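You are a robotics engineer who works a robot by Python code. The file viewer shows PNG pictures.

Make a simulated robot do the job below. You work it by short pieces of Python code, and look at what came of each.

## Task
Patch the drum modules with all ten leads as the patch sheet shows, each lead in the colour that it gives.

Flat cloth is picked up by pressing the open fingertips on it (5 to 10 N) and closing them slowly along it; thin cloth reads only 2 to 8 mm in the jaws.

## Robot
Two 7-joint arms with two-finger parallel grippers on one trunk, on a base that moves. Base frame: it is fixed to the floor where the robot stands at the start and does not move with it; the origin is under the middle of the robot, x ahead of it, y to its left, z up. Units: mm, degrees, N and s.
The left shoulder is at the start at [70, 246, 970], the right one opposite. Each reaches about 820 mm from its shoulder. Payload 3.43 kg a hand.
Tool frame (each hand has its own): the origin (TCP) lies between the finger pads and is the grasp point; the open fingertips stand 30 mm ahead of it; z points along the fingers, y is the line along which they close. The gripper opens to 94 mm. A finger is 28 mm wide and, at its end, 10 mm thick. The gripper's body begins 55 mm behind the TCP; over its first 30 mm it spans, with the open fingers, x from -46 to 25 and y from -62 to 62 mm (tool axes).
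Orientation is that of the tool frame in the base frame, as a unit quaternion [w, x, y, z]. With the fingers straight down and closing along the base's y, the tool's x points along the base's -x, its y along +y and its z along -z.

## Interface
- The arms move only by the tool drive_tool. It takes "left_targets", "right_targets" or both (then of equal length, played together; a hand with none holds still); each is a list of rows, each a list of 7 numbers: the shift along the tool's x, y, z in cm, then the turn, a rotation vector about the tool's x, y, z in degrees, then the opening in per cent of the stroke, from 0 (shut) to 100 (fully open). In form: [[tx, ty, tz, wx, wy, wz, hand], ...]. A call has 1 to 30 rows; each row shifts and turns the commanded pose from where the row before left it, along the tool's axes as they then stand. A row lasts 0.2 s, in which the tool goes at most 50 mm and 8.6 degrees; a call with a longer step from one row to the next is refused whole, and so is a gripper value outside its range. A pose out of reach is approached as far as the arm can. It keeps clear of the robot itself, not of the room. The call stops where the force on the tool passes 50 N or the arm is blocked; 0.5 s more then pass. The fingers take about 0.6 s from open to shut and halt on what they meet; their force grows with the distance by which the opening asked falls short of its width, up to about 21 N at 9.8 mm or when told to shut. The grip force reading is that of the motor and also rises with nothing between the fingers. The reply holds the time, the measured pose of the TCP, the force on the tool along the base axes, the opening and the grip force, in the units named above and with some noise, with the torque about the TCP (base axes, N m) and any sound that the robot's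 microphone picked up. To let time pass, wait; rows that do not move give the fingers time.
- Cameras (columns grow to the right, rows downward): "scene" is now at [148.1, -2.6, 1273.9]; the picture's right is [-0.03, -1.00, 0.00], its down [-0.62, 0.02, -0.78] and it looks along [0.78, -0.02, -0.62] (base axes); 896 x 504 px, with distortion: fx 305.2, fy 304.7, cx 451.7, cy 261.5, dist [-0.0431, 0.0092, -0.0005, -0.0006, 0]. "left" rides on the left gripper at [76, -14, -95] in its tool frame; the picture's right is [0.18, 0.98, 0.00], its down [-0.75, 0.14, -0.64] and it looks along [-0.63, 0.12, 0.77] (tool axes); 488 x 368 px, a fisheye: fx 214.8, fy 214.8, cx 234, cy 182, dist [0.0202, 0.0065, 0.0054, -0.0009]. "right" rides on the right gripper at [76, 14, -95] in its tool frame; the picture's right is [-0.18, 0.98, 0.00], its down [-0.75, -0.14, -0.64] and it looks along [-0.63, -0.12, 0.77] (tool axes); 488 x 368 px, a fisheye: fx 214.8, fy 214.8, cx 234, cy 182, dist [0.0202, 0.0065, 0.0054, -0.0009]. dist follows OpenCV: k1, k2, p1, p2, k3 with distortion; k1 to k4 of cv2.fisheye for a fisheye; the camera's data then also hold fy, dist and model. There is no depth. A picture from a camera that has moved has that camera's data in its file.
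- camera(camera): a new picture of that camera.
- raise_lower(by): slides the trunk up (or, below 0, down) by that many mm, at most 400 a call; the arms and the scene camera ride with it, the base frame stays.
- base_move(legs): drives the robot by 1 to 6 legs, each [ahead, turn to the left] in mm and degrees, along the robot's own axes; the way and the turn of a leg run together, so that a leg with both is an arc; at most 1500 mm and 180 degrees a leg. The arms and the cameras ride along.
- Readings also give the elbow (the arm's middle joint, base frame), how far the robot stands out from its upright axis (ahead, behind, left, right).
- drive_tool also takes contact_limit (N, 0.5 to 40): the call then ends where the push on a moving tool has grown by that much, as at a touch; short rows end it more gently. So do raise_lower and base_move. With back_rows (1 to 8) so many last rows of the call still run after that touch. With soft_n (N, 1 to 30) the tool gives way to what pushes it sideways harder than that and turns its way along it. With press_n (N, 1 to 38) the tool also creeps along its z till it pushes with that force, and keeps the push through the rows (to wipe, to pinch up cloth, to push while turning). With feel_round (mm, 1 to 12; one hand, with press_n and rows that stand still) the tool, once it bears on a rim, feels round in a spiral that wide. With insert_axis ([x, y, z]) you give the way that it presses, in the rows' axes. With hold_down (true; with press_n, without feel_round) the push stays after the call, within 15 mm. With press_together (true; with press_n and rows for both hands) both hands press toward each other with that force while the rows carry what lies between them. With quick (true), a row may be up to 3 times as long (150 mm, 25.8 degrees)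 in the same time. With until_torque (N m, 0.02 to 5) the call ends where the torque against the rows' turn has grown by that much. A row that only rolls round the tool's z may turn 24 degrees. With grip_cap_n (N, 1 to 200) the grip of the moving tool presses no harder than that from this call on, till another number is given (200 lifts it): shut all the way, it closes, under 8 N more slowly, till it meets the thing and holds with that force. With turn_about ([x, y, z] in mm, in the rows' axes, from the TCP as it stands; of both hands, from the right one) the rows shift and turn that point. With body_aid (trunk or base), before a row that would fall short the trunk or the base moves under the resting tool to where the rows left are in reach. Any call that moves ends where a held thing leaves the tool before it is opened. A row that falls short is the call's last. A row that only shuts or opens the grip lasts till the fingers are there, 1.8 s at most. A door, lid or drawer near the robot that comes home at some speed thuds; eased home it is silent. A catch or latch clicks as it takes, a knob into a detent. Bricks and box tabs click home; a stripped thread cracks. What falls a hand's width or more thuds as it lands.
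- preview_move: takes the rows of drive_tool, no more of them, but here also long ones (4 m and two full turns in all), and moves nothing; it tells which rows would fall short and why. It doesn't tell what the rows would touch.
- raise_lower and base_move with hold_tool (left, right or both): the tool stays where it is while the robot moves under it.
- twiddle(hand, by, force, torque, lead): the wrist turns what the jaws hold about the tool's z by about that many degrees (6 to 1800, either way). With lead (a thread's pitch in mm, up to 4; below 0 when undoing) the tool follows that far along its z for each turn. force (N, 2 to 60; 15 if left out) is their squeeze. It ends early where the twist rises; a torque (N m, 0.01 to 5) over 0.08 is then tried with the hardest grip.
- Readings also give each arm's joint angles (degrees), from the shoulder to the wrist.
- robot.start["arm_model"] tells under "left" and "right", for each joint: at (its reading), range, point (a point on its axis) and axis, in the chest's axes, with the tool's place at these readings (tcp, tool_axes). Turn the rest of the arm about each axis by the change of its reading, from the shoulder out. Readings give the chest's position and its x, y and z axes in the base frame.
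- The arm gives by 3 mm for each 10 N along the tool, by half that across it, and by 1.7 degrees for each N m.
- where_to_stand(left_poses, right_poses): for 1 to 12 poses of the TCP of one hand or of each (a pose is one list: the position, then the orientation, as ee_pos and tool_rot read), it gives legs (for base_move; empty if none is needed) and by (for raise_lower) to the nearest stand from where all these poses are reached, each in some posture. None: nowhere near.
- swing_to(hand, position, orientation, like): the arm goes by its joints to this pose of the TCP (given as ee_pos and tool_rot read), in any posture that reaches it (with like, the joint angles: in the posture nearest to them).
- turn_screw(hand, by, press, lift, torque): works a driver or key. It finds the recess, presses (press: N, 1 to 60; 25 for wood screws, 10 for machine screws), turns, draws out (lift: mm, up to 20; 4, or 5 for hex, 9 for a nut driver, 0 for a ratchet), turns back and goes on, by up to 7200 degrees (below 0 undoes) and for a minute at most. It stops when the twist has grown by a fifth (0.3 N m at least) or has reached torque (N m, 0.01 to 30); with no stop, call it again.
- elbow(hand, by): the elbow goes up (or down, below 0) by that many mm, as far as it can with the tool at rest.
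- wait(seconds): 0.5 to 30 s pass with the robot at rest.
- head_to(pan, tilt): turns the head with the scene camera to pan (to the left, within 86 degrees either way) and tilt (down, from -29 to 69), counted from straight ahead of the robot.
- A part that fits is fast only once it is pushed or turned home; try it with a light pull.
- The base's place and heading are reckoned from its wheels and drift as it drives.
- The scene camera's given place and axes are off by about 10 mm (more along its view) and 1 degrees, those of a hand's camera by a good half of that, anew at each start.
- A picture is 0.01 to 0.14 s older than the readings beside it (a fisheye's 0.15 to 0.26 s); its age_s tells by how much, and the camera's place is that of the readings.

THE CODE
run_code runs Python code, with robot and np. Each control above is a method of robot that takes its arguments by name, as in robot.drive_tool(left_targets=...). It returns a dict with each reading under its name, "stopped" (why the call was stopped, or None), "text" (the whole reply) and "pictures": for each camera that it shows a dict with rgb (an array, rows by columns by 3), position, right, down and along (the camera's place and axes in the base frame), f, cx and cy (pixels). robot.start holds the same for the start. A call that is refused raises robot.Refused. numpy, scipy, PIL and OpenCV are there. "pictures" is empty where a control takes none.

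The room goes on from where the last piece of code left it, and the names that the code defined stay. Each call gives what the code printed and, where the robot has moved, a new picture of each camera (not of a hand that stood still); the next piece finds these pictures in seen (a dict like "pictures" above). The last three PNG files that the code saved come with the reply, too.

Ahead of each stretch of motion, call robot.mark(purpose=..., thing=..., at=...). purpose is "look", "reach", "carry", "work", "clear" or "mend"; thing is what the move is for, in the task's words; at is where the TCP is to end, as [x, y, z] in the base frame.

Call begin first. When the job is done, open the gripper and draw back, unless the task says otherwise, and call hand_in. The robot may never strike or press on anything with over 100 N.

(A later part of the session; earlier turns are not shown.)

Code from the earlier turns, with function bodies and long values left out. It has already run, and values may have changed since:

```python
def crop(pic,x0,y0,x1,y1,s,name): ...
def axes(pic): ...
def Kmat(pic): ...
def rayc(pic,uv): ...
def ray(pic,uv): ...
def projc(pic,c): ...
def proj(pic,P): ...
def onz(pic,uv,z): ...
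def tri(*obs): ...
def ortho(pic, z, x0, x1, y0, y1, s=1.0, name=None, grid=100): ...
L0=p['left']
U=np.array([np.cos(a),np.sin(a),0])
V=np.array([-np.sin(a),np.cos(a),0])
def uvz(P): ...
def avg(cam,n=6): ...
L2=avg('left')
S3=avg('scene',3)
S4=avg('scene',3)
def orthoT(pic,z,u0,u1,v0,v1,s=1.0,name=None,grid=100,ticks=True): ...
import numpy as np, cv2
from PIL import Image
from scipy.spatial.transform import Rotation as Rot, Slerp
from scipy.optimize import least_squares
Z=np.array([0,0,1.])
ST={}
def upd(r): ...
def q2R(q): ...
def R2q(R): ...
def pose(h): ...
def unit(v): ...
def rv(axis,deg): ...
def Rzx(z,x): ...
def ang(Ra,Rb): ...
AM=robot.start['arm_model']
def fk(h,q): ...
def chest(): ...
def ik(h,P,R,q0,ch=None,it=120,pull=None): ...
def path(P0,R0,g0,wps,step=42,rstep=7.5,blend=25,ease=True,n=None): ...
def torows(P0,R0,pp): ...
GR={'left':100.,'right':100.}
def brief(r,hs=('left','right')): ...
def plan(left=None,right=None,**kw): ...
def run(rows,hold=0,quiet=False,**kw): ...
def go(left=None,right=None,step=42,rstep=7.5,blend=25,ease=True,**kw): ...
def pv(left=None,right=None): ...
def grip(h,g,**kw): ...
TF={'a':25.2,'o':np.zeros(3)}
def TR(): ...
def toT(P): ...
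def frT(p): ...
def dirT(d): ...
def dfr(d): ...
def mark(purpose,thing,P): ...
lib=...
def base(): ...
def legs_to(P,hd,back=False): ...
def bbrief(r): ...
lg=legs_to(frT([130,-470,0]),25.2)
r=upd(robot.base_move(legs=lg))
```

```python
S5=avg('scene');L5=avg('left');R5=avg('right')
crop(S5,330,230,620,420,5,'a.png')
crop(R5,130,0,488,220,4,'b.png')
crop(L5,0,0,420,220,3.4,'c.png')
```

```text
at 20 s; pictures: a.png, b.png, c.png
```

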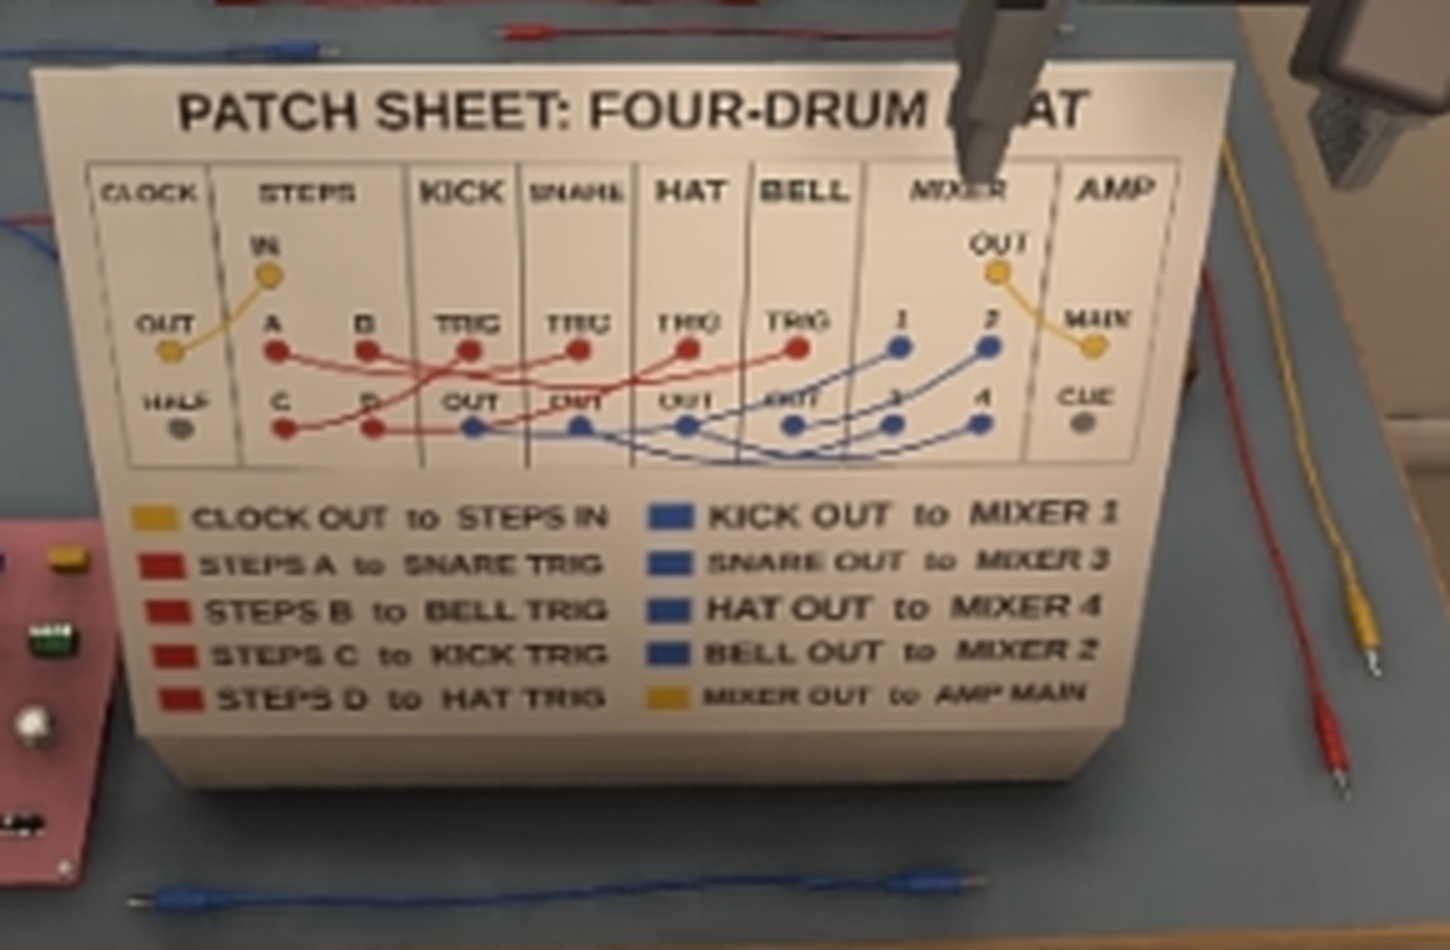

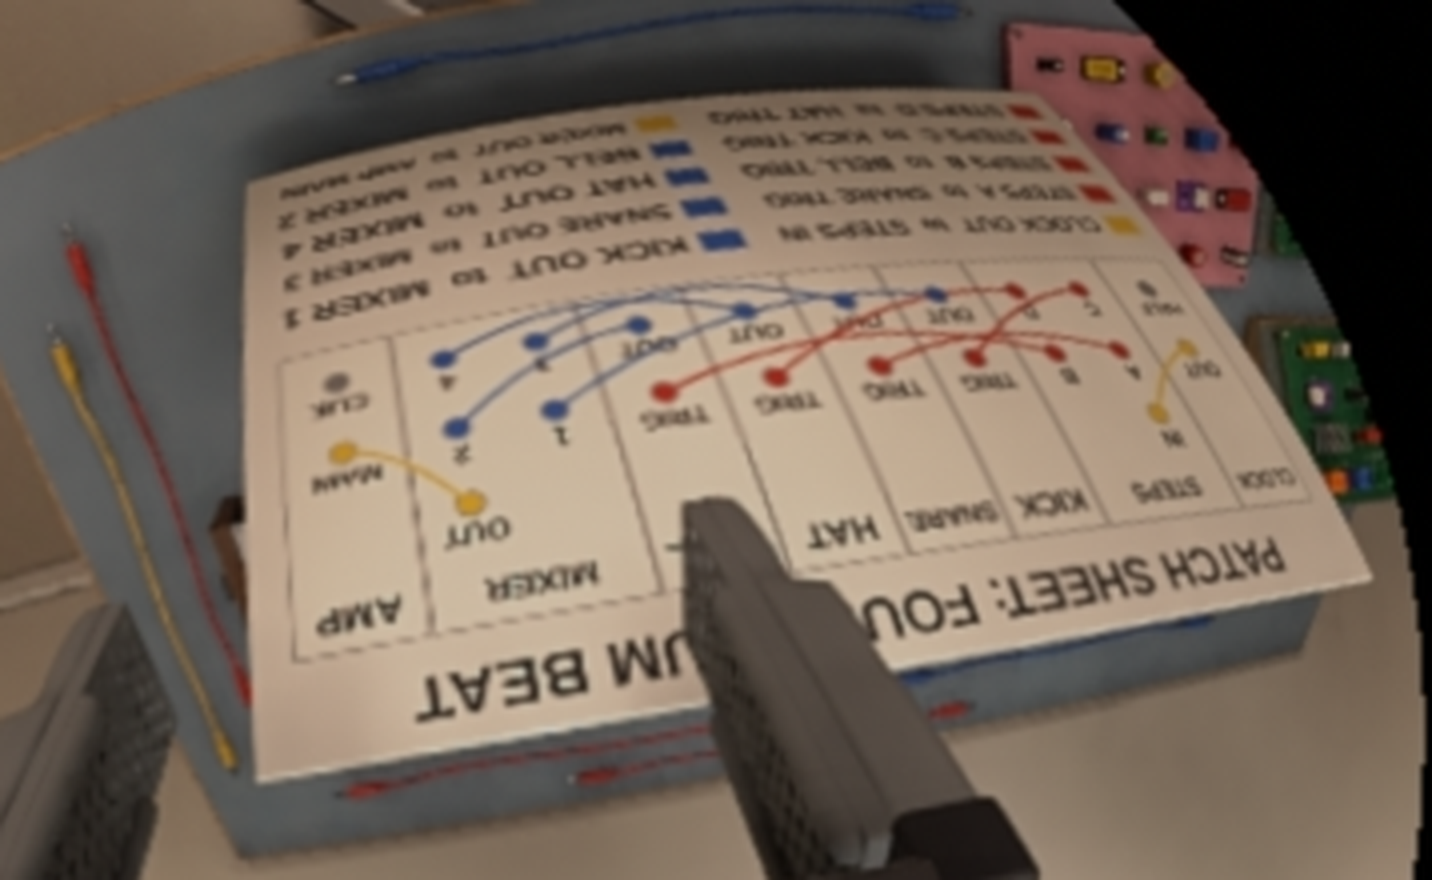

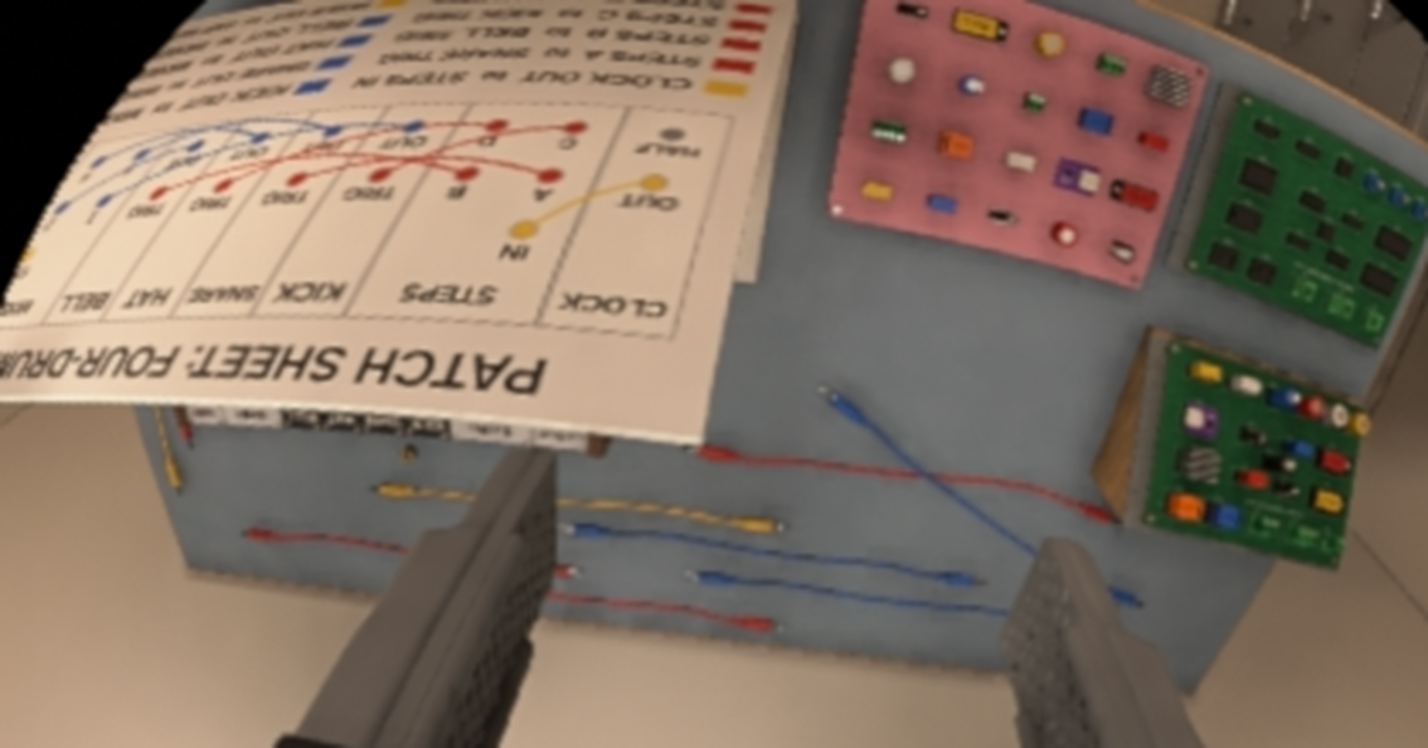

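```python
s5=lambda x,y:(330+x/5-.5,230+y/5-.5); r5=lambda x,y:(130+x/4-.5,y/4-.5); l5=lambda x,y:(x/3.4-.5,y/3.4-.5)
PT={}
for n,o in dict(TL=[(S5,s5(32,69)),(R5,r5(1371,579)),(L5,l5(703,444))],TR=[(S5,s5(1233,61)),(R5,r5(257,782))],BR=[(S5,s5(1120,725)),(R5,r5(247,184))],BL=[(S5,s5(140,736)),(R5,r5(1040,92))],
  IN=[(S5,s5(268,275)),(R5,r5(1158,412)),(L5,l5(524,230))],MOUT=[(S5,s5(997,272)),(R5,r5(470,502))],HT=[(S5,s5(688,349)),(R5,r5(777,377)),(L5,l5(222,186))],
  btip=[(S5,s5(988,880)),(R5,r5(338,78))],rtip=[(S5,s5(1344,795)),(R5,r5(67,226))],pink=[(S5,s5(66,867)),(R5,r5(1018,35))]).items():
    X,e=tri(*o); PT[n]=X; print(n,toT(X),e)
dn=unit((PT['BL']+PT['BR']-PT['TL']-PT['TR'])); al=unit(PT['TL']-PT['TR']); print(dirT(dn)*100,dirT(al)*100)
top=(PT['TL']+PT['TR'])/2
for sg in (1,-1):
    Rg=Rzx(dn,sg*al); q,e,pts=ik('right',top+12*dn,Rg,ST['right_joint angles']); print(sg,q,e,toT(pts[3]),toT(pts[5]))
```

```text
TL [ 609.4 -267.1 1146.5] [array([-4.6,  1.6]), array([-1.9,  4.3]), array([-4. , -4.1])]
TR [ 605.9 -682.4 1152.3] [array([-0. , -0.7]), array([-0.2, -1. ])]
BR [ 460.7 -683.2  900.2] [array([2. , 0.7]), array([2.1, 0.3])]
BL [ 455.1 -284.   915.2] [array([1.5, 2.6]), array([1.9, 2.3])]
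IN [ 567.3 -344.2 1079. ] [array([-2.4,  2.4]), array([-0.9,  3.5]), array([-2.2, -1.1])]
MOUT [ 566.5 -609.2 1082.2] [array([0.2, 0.2]), array([0.3, 0.3])]
HT [ 551.4 -497.8 1054.5] [array([-0.5,  1.1]), array([-0.1,  2.1]), array([-0.4, -0.6])]
btip [ 417.  -635.   829.9] [array([1.8, 0.9]), array([1.8, 0.5])]
rtip [ 452.6 -809.   817. ] [array([2.3, 0.2]), array([ 2. , -0.3])]
pink [ 422.6 -239.1  836.7] [array([1.9, 3.1]), array([2.3, 2.5])]
[-52.6  -3.1 -85. ] [  0.8 100.   -1.4]
1 [ 132.3  -19.4   18.8   64.1   49.3 -116.7  153.7] 0.03894888917947134 [ 417.9 -609.5 1413.3] [ 701.4 -469.3 1300.7]
-1 [ 114.1    2.9   59.7   64.1   11.  -124.     2.5] 0.11567225942331064 [ 468.8 -704.7 1357.6] [ 701.3 -469.3 1300.7]
at 20 s; pictures: none, as the robot has not moved
```

```python
dn=dfr([-np.sin(np.radians(30)),0,-np.cos(np.radians(30))]); al=dfr(unit([0.008,1,0]))
Rg=Rzx(dn,-al); top=frT([608,-475,1146])
mark("reach","patch sheet",top+12*dn)
r=go(right=[(top-85*dn,Rg,70),(top-50*dn,Rg,55)])
```

```text
right T [ 635.8 -475.9 1189. ] z [-0.5, -0.01, -0.87] x [-0.0, -1.0, 0.01] F [-0.  -0.3 -0.3] w 51.9 gf 0.0 q [113, -1, 64, 50, 19, -139, 9]
  | right joints allow a turn about the tool's z of: [180.0, -210.0]
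at 24 s; pictures: scene, right
```

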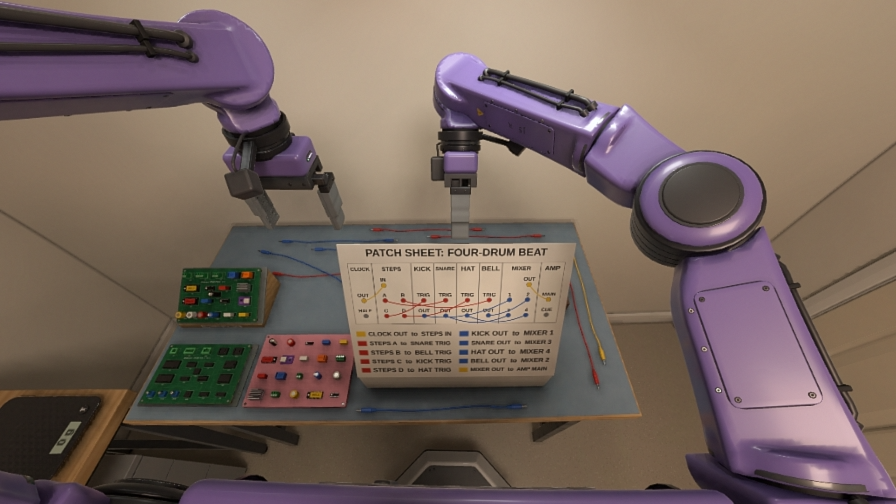

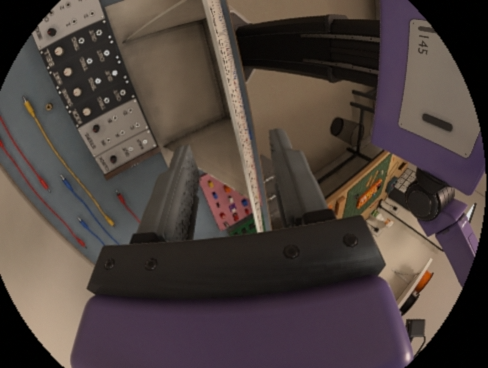

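```python
def shot(cam,n=4):
    q=avg(cam,n)
    if cam!='scene': q['P'],q['R']=pose(cam)
    return q
R6=shot('right')
crop(R6,0,0,330,260,4.4,'a.png')
P,R=pose('right')
def tool_ray(pic,uv): return (pic['position']-pic['P'])@pic['R'], ray(pic,uv)@pic['R']
for uv in [(204,0),(217,0),(240,150),(249,150),(257,230),(263,230)]:
    o,d=tool_ray(R6,uv); print(uv,[ (o+d[0]*(z-o[2])/d[0][2]).round(1) for z in (40,50,60)])
```

```text
(204, 0) [array([95.9,  1.4, 40. ]), array([97.5,  0.5, 50. ]), array([99.1, -0.5, 60. ])]
(217, 0) [array([94.2,  8.4, 40. ]), array([95.7,  8. , 50. ]), array([97.1,  7.5, 60. ])]
(240, 150) [array([-6.6,  3.4, 40. ]), array([-12.7,   2.6,  50. ]), array([-18.8,   1.8,  60. ])]
(249, 150) [array([-7.8,  9.9, 40. ]), array([-14. ,   9.5,  50. ]), array([-20.1,   9.2,  60. ])]
(257, 230) [array([-103. ,    4.8,   40. ]), array([-116.3,    4.1,   50. ]), array([-129.6,    3.4,   60. ])]
(263, 230) [array([-104.3,   10.9,   40. ]), array([-117.7,   10.7,   50. ]), array([-131.1,   10.4,   60. ])]
at 24 s; pictures: a.png
```

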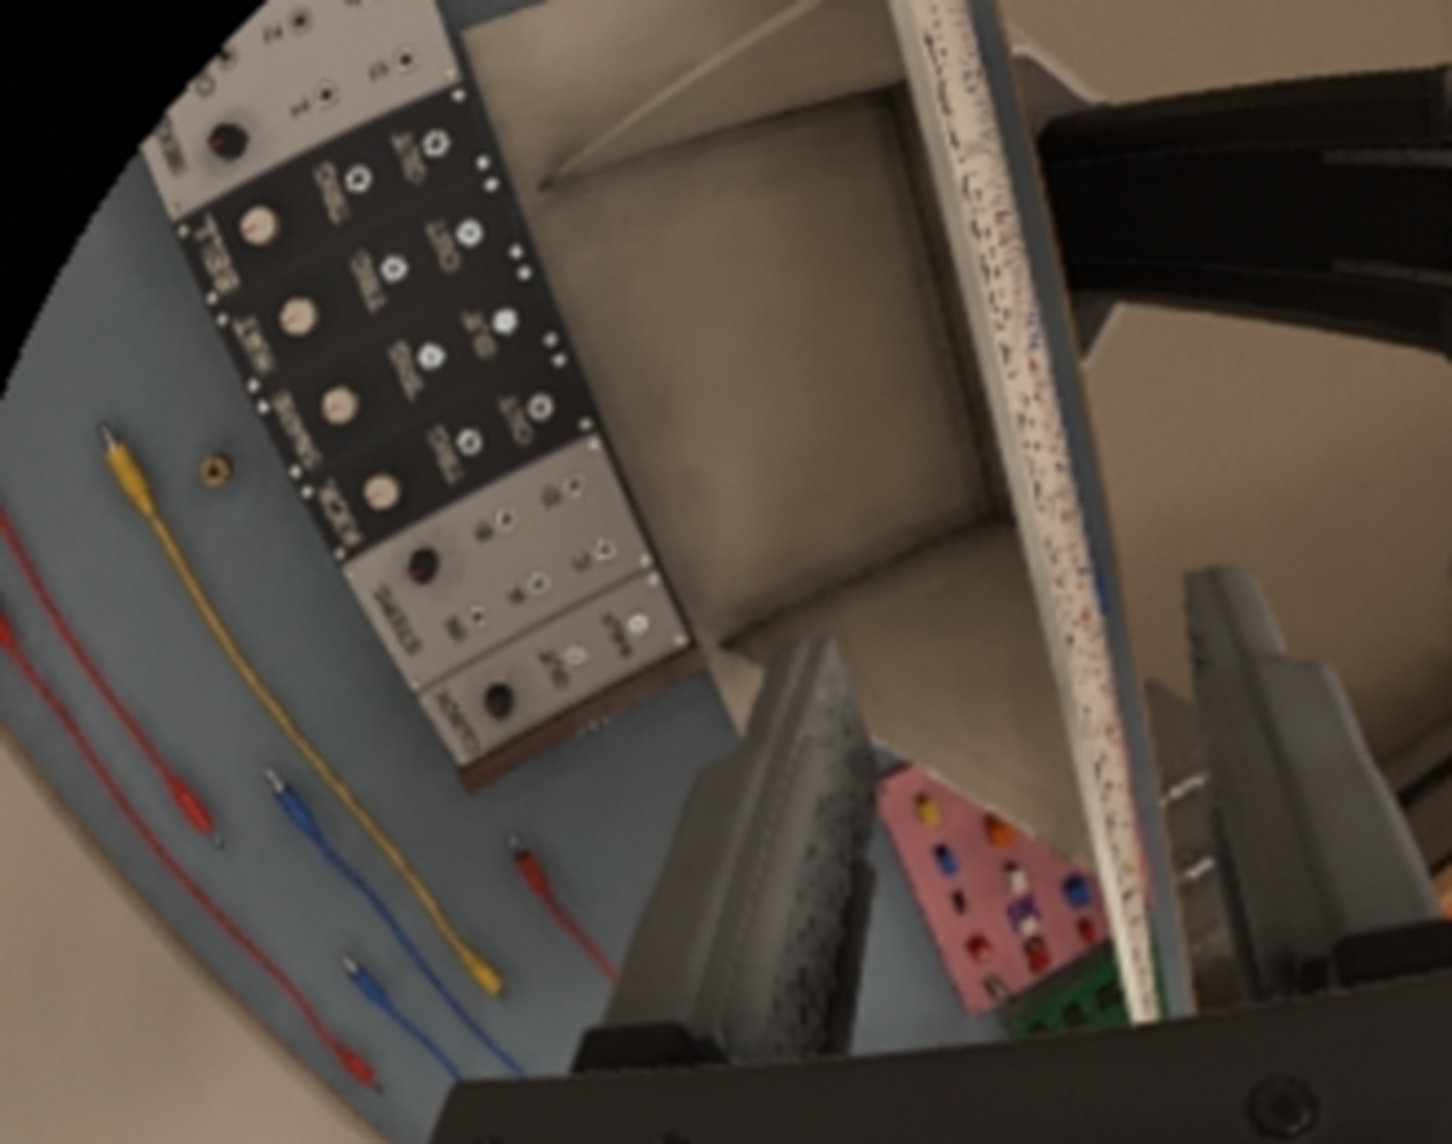

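```python
for uv in [(269,130),(189.5,144.5)]:
    o,d=tool_ray(R6,uv); print(uv,[ (o+d[0]*(z-o[2])/d[0][2]).round(1) for z in (30,)])
P,R=pose('right')
r=go(right=[(P+R@np.array([0,3,62]),Rg,25)],step=30)
r=grip('right',0)
R7=shot('right',1)
```

```text
(269, 130) [array([11.1, 25.1, 30. ])]
(189.5, 144.5) [array([ 10.2, -28.2,  30. ])]
right T [ 599.7 -472.9 1137. ] z [-0.5, 0.01, -0.87] x [-0.01, -1.0, 0.0] F [ 0.2  0.2 -0.1] w 23.1 gf 0.1 q [112, 6, 64, 68, 4, -120, 3]
  | right joints allow a turn about the tool's z of: [180.0, -220.0]
right T [ 599.1 -473.  1136.6] z [-0.5, 0.01, -0.87] x [-0.01, -1.0, -0.01] F [-0.7  0.9 -0.4] w 7.3 gf 21.5 q [112, 7, 64, 68, 4, -120, 3]
  | right joints allow a turn about the tool's z of: [180.0, -220.0]
at 26 s; pictures: scene, right
```

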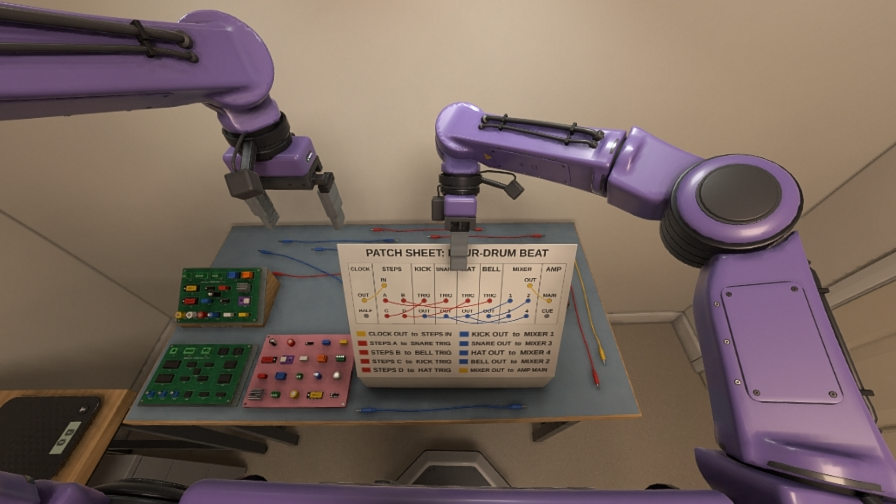

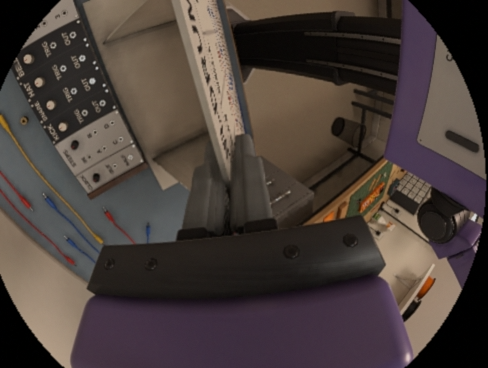

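```python
P,R=pose('right'); SHEET_P,SHEET_R=toT(P),TR().T@R
mark("carry","patch sheet",P+40*Z)
r=go(right=[(P+25*Z,None,0)],step=5,contact_limit=10); print(r['text'])
```

```text
right T [ 600.8 -474.4 1160.8] z [-0.5, 0.0, -0.87] x [-0.01, -1.0, 0.0] F [-1.2 -0.4 -2.8] w 7.3 gf 21.4 q [115, 6, 64, 66, 9, -124, 5]
  | right joints allow a turn about the tool's z of: [180.0, -220.0]
clock: 27.7
left_ee_pos: [636.5, 38.2, 1246.3]
left_tool_rot: [0.0, -0.209, 0.978, 0.001]
left_force: [-0.5, 0.1, 0.2]
left_wrist_torque: [-0.01, 0.03, -0.04]
left_width: 94.2
left_finger_force: 0.1
left_joint angles: [169.6, 20.3, 15.6, 105.6, 0.8, -84.1, 45.1]
left_elbow: [309.4, 5.4, 1519.8]
right_ee_pos: [745.6, -173.5, 1160.8]
right_tool_rot: [0.218, 0.813, -0.521, -0.139]
right_force: [-0.9, -0.9, -2.8]
right_wrist_torque: [-0.04, 0.03, 0.03]
right_width: 7.3
right_finger_force: 21.4
right_joint angles: [114.9, 5.9, 64.1, 66.5, 8.8, -123.9, 4.8]
right_elbow: [728.7, -453.4, 1366.9]
right joints allow a turn about the tool's z of: [180.0, -220.0]
trunk travel left (down, up): [-833.0, 7.0]
robot x, y, heading: [316.2, -365.2, 24.0]
stands out: [616.0, 272.0, 408.0, 327.0]
chest position: [317.1, -362.5, 1253.9]
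chest axes: [[0.9122, 0.4097, -0.0003], [-0.4097, 0.9122, 0.0], [0.0002, 0.0001, 1.0]]
head pan, tilt: [0.0, 52.0]
at 28 s; pictures: scene, right
```

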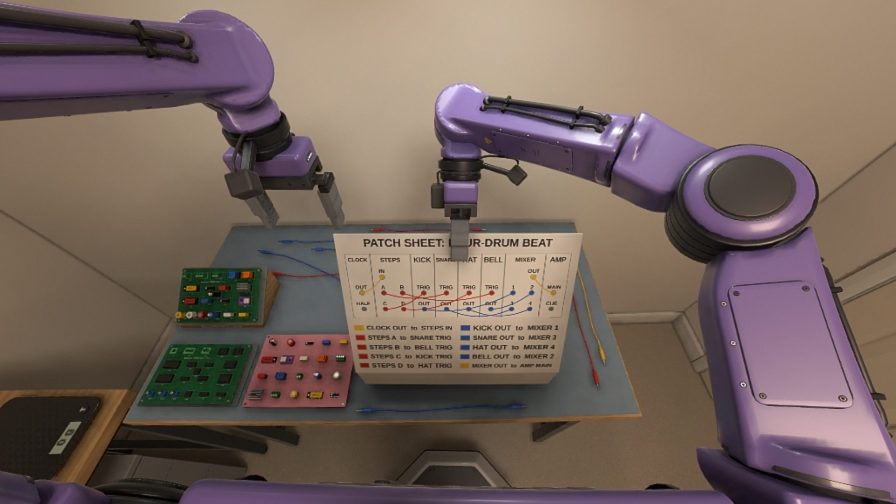

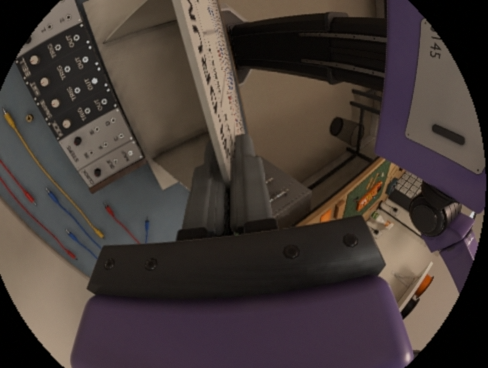

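```python
mark("carry","patch sheet",frT([-500,-800,350]))
r=upd(robot.base_move(legs=[[-300,0],[0,-130]])); bbrief(r)
```

```text
base T [-154.3 -457.8    0. ] hd -128.9 chest z 1255.2 out [616.0, 272.0, 407.0, 329.0]
left T [-258.8 -958.3 1245.2] z [-0.0, 0.0, -1.0] x [0.63, 0.78, 0.0] F [-0.7  0.6  0.2] w 94.2 gf 0.0 q [170, 20, 16, 106, 1, -84, 45]
right T [-452.9 -818.2 1161.3] z [0.31, 0.39, -0.87] x [-0.78, 0.62, -0.0] F [-0.3 -0.2 -3.8] w 7.3 gf 21.3 q [115, 6, 64, 67, 9, -124, 5]
at 35 s; pictures: scene, right, left
```

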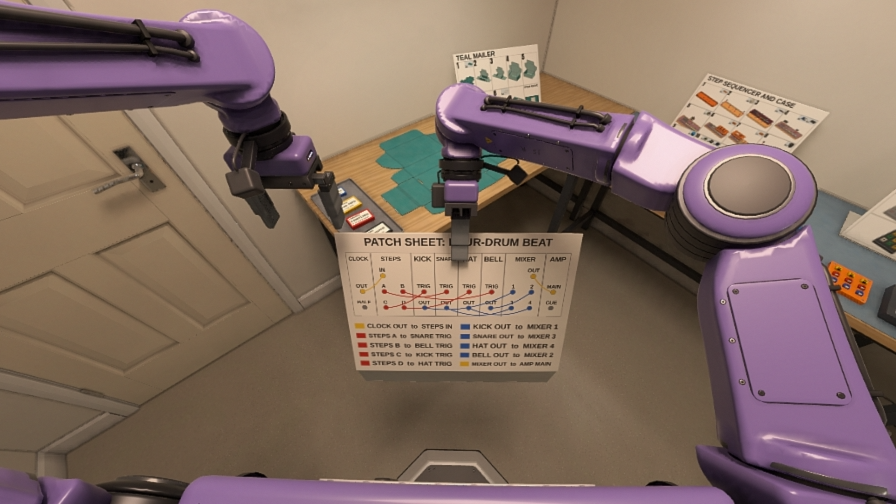

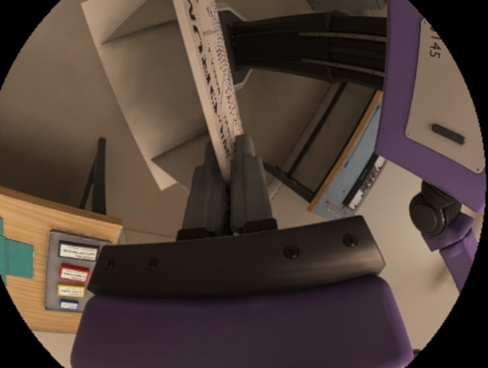

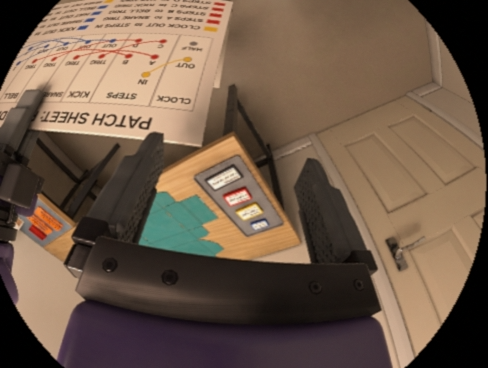

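```python
X,e=tri((seen['left'],(233,133)),(seen['right'],(123,219))); c,C=chest(); print(toT(X),e,C.T@(X-c))
assert toT(X)[1]<-1100
r=upd(robot.raise_lower(by=-400)); print(r['stopped'])
r=upd(robot.raise_lower(by=-250)); print(r['stopped'])
P,R=pose('right'); print(P)
r=go(right=[([P[0],P[1],385],None,0)])
P,R=pose('right')
r=go(right=[([P[0],P[1],325],None,0)],step=4,contact_limit=3.5)
```

```text
[ -355.6 -1135.5   780.7] [array([-0.1, -1.6]), array([-1. ,  1.4])] [ 654.5  269.2 -474.3]
None
None
[ -59.7 -935.   512.2]
right T [-452.9 -819.6  385. ] z [0.31, 0.39, -0.87] x [-0.78, 0.62, -0.0] F [-0.2  0.5 -3.3] w 7.3 gf 21.1 q [102, 5, 61, 67, -8, -108, -6]
  | right joints allow a turn about the tool's z of: [200.0, -210.0]
STOPPED: stopped in row 15 (right hand): the force on the tool changed by as much as was asked; the commanded pose now lies on the row's line, as far along as the tool got
right T [-453.9 -821.1  336.2] z [0.32, 0.39, -0.86] x [-0.78, 0.62, -0.01] F [ 0.1  0.3 -2.1] w 7.3 gf 21.7 q [96, 4, 60, 64, -13, -104, -10]
  | right joints allow a turn about the tool's z of: [210.0, -210.0]
  | stopped in row 15 (right hand): the force on the tool changed by as much as was asked; the commanded pose now lies on the row's line, as far along as the tool got
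at 49 s; pictures: scene, right, left
```

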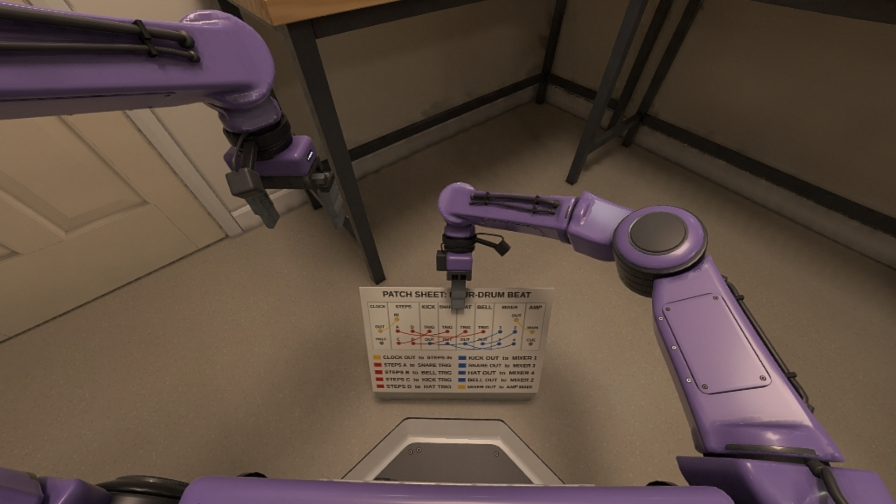

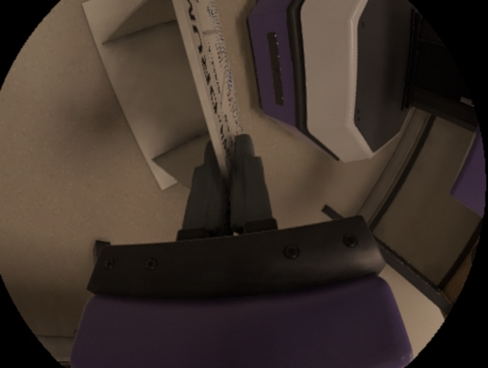

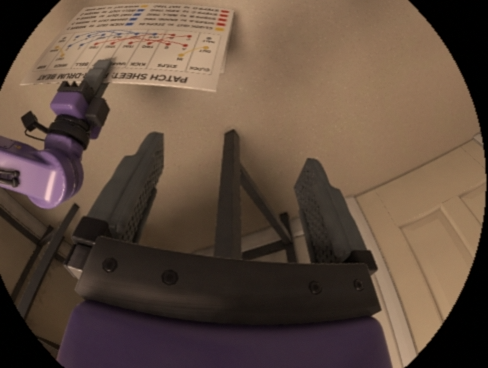

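```python
P,R=pose('right'); PARK_P,PARK_R=P.copy(),R.copy(); PARK_B=base(); PARK_S=avg('scene',2)
c,C=chest()
Pup=c+C@np.array([400,-230,-15.]); Rup=Rzx(-Z,-C[:,0])
mark("clear","patch sheet",Pup)
grip('right',45,quiet=True)
r=go(right=[(P-75*R[:,2],R,45),(P-75*R[:,2]+90*Z,R,45),(Pup,Rup,45)])
```

```text
right T [-586.7 -622.2  589.3] z [0.0, -0.01, -1.0] x [0.63, 0.78, -0.0] F [0.9 0.  0. ] w 42.2 gf 0.0 q [163, 51, 39, 119, -18, -103, 79]
  | right joints allow a turn about the tool's z of: [100.0, -310.0]
at 54 s; pictures: scene, right
```

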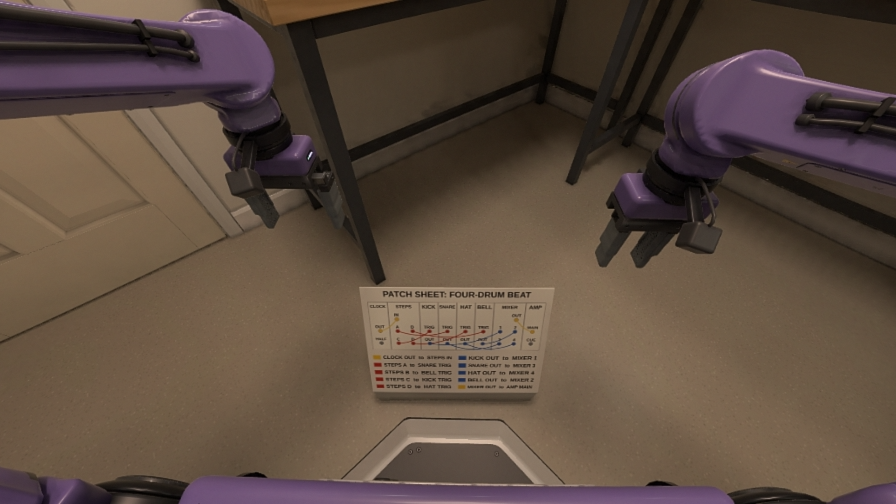

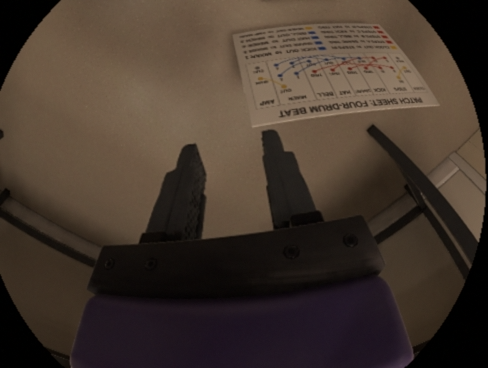

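```python
mark("reach","drum modules",frT([600,-560,1000]))
r=upd(robot.raise_lower(by=400))
def sim_legs(legs,B=None,hd=None):
    if B is None: B,hd=base()
    B=B.copy(); tr=[]
    for d,t in legs:
        for i in range(50):
            hd+=t/100; B+=d/50*np.array([np.cos(np.radians(hd)),np.sin(np.radians(hd)),0]); hd+=t/100; tr.append(B.copy())
    return B,hd,np.array(tr)
tgt=frT([190,-570,0])
def f(x):
    B,hd,_=sim_legs([[-110,0],[x[0],x[1]],[x[2],x[3]]]); return np.r_[(B-tgt)[:2],5*(hd-25.2),0.3*(x[0]+60)]
s=least_squares(f,[-60,80,300,50]); lg=[[-110,0],s.x[:2].tolist(),s.x[2:].tolist()]; print(lg); print(toT(sim_legs(lg)[2][::15]))
r=upd(robot.base_move(legs=lg)); bbrief(r)
```

```text
[[-110, 0], [-60.0, 39.464860526108204], [399.45597078409656, 89.43513947389131]]
[[-152.9 -456.1    0. ]
 [-132.2 -430.4    0. ]
 [-111.5 -404.7    0. ]
 [ -90.7 -379.     0. ]
 [ -77.7 -361.3    0. ]
 [ -70.3 -344.9    0. ]
 [ -66.5 -327.4    0. ]
 [ -61.  -364.2    0. ]
 [ -11.3 -472.1    0. ]
 [  81.7 -545.9    0. ]]
base T [ 172.2 -563.2    0. ] hd -2.4 chest z 1004.4 out [515.0, 272.0, 411.0, 541.0]
left T [ 641.2 -349.7  995. ] z [0.0, 0.0, -1.0] x [-1.0, 0.05, 0.0] F [ 0.9 -0.1 -0.3] w 94.2 gf 0.1 q [169, 21, 16, 106, 0, -84, 46]
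right T [ 562.4 -814.7  990.6] z [0.0, 0.01, -1.0] x [-1.0, 0.04, -0.0] F [-0.5  0.3 -0.6] w 42.2 gf 0.1 q [163, 51, 39, 119, -18, -103, 78]
  | cut short: leg 3
at 66 s; pictures: scene, right, left
```

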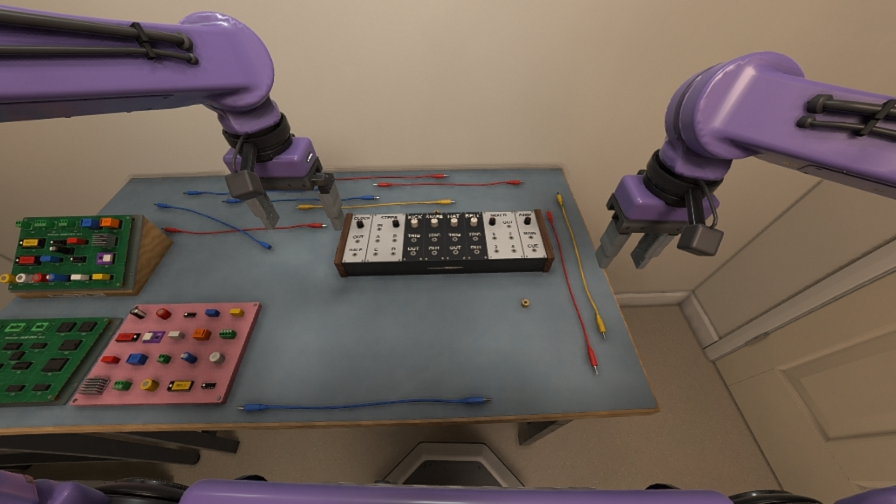

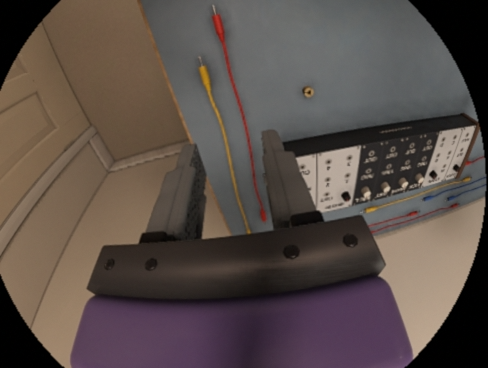

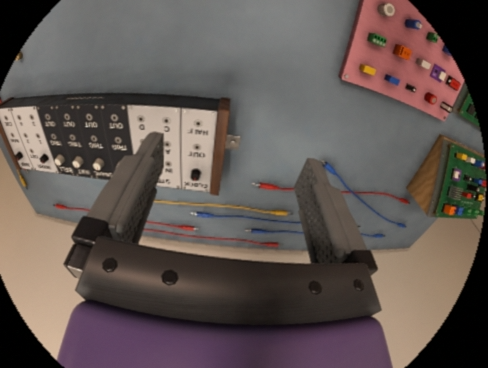

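```python
print(r['text'][-400:])
S8=shot('scene',8);L8=shot('left',8);R8=shot('right',8)
crop(S8,320,160,620,320,5,'a.png')
crop(L8,0,70,300,260,5,'b.png')
crop(R8,180,0,488,250,5,'c.png')
```

```text
int angles: [162.8, 51.4, 39.3, 118.9, -17.8, -103.1, 78.4]
right_elbow: [712.6, -804.1, 1183.5]
trunk travel left (down, up): [-585.0, 255.0]
robot x, y, heading: [395.6, -436.3, 22.8]
stands out: [515.0, 272.0, 411.0, 541.0]
chest position: [398.9, -434.7, 1004.4]
chest axes: [[0.9233, 0.384, 0.0004], [-0.384, 0.9233, 0.0004], [-0.0002, -0.0005, 1.0]]
head pan, tilt: [0.0, 52.0]
cut short: leg 3
at 66 s; pictures: a.png, b.png, c.png
```

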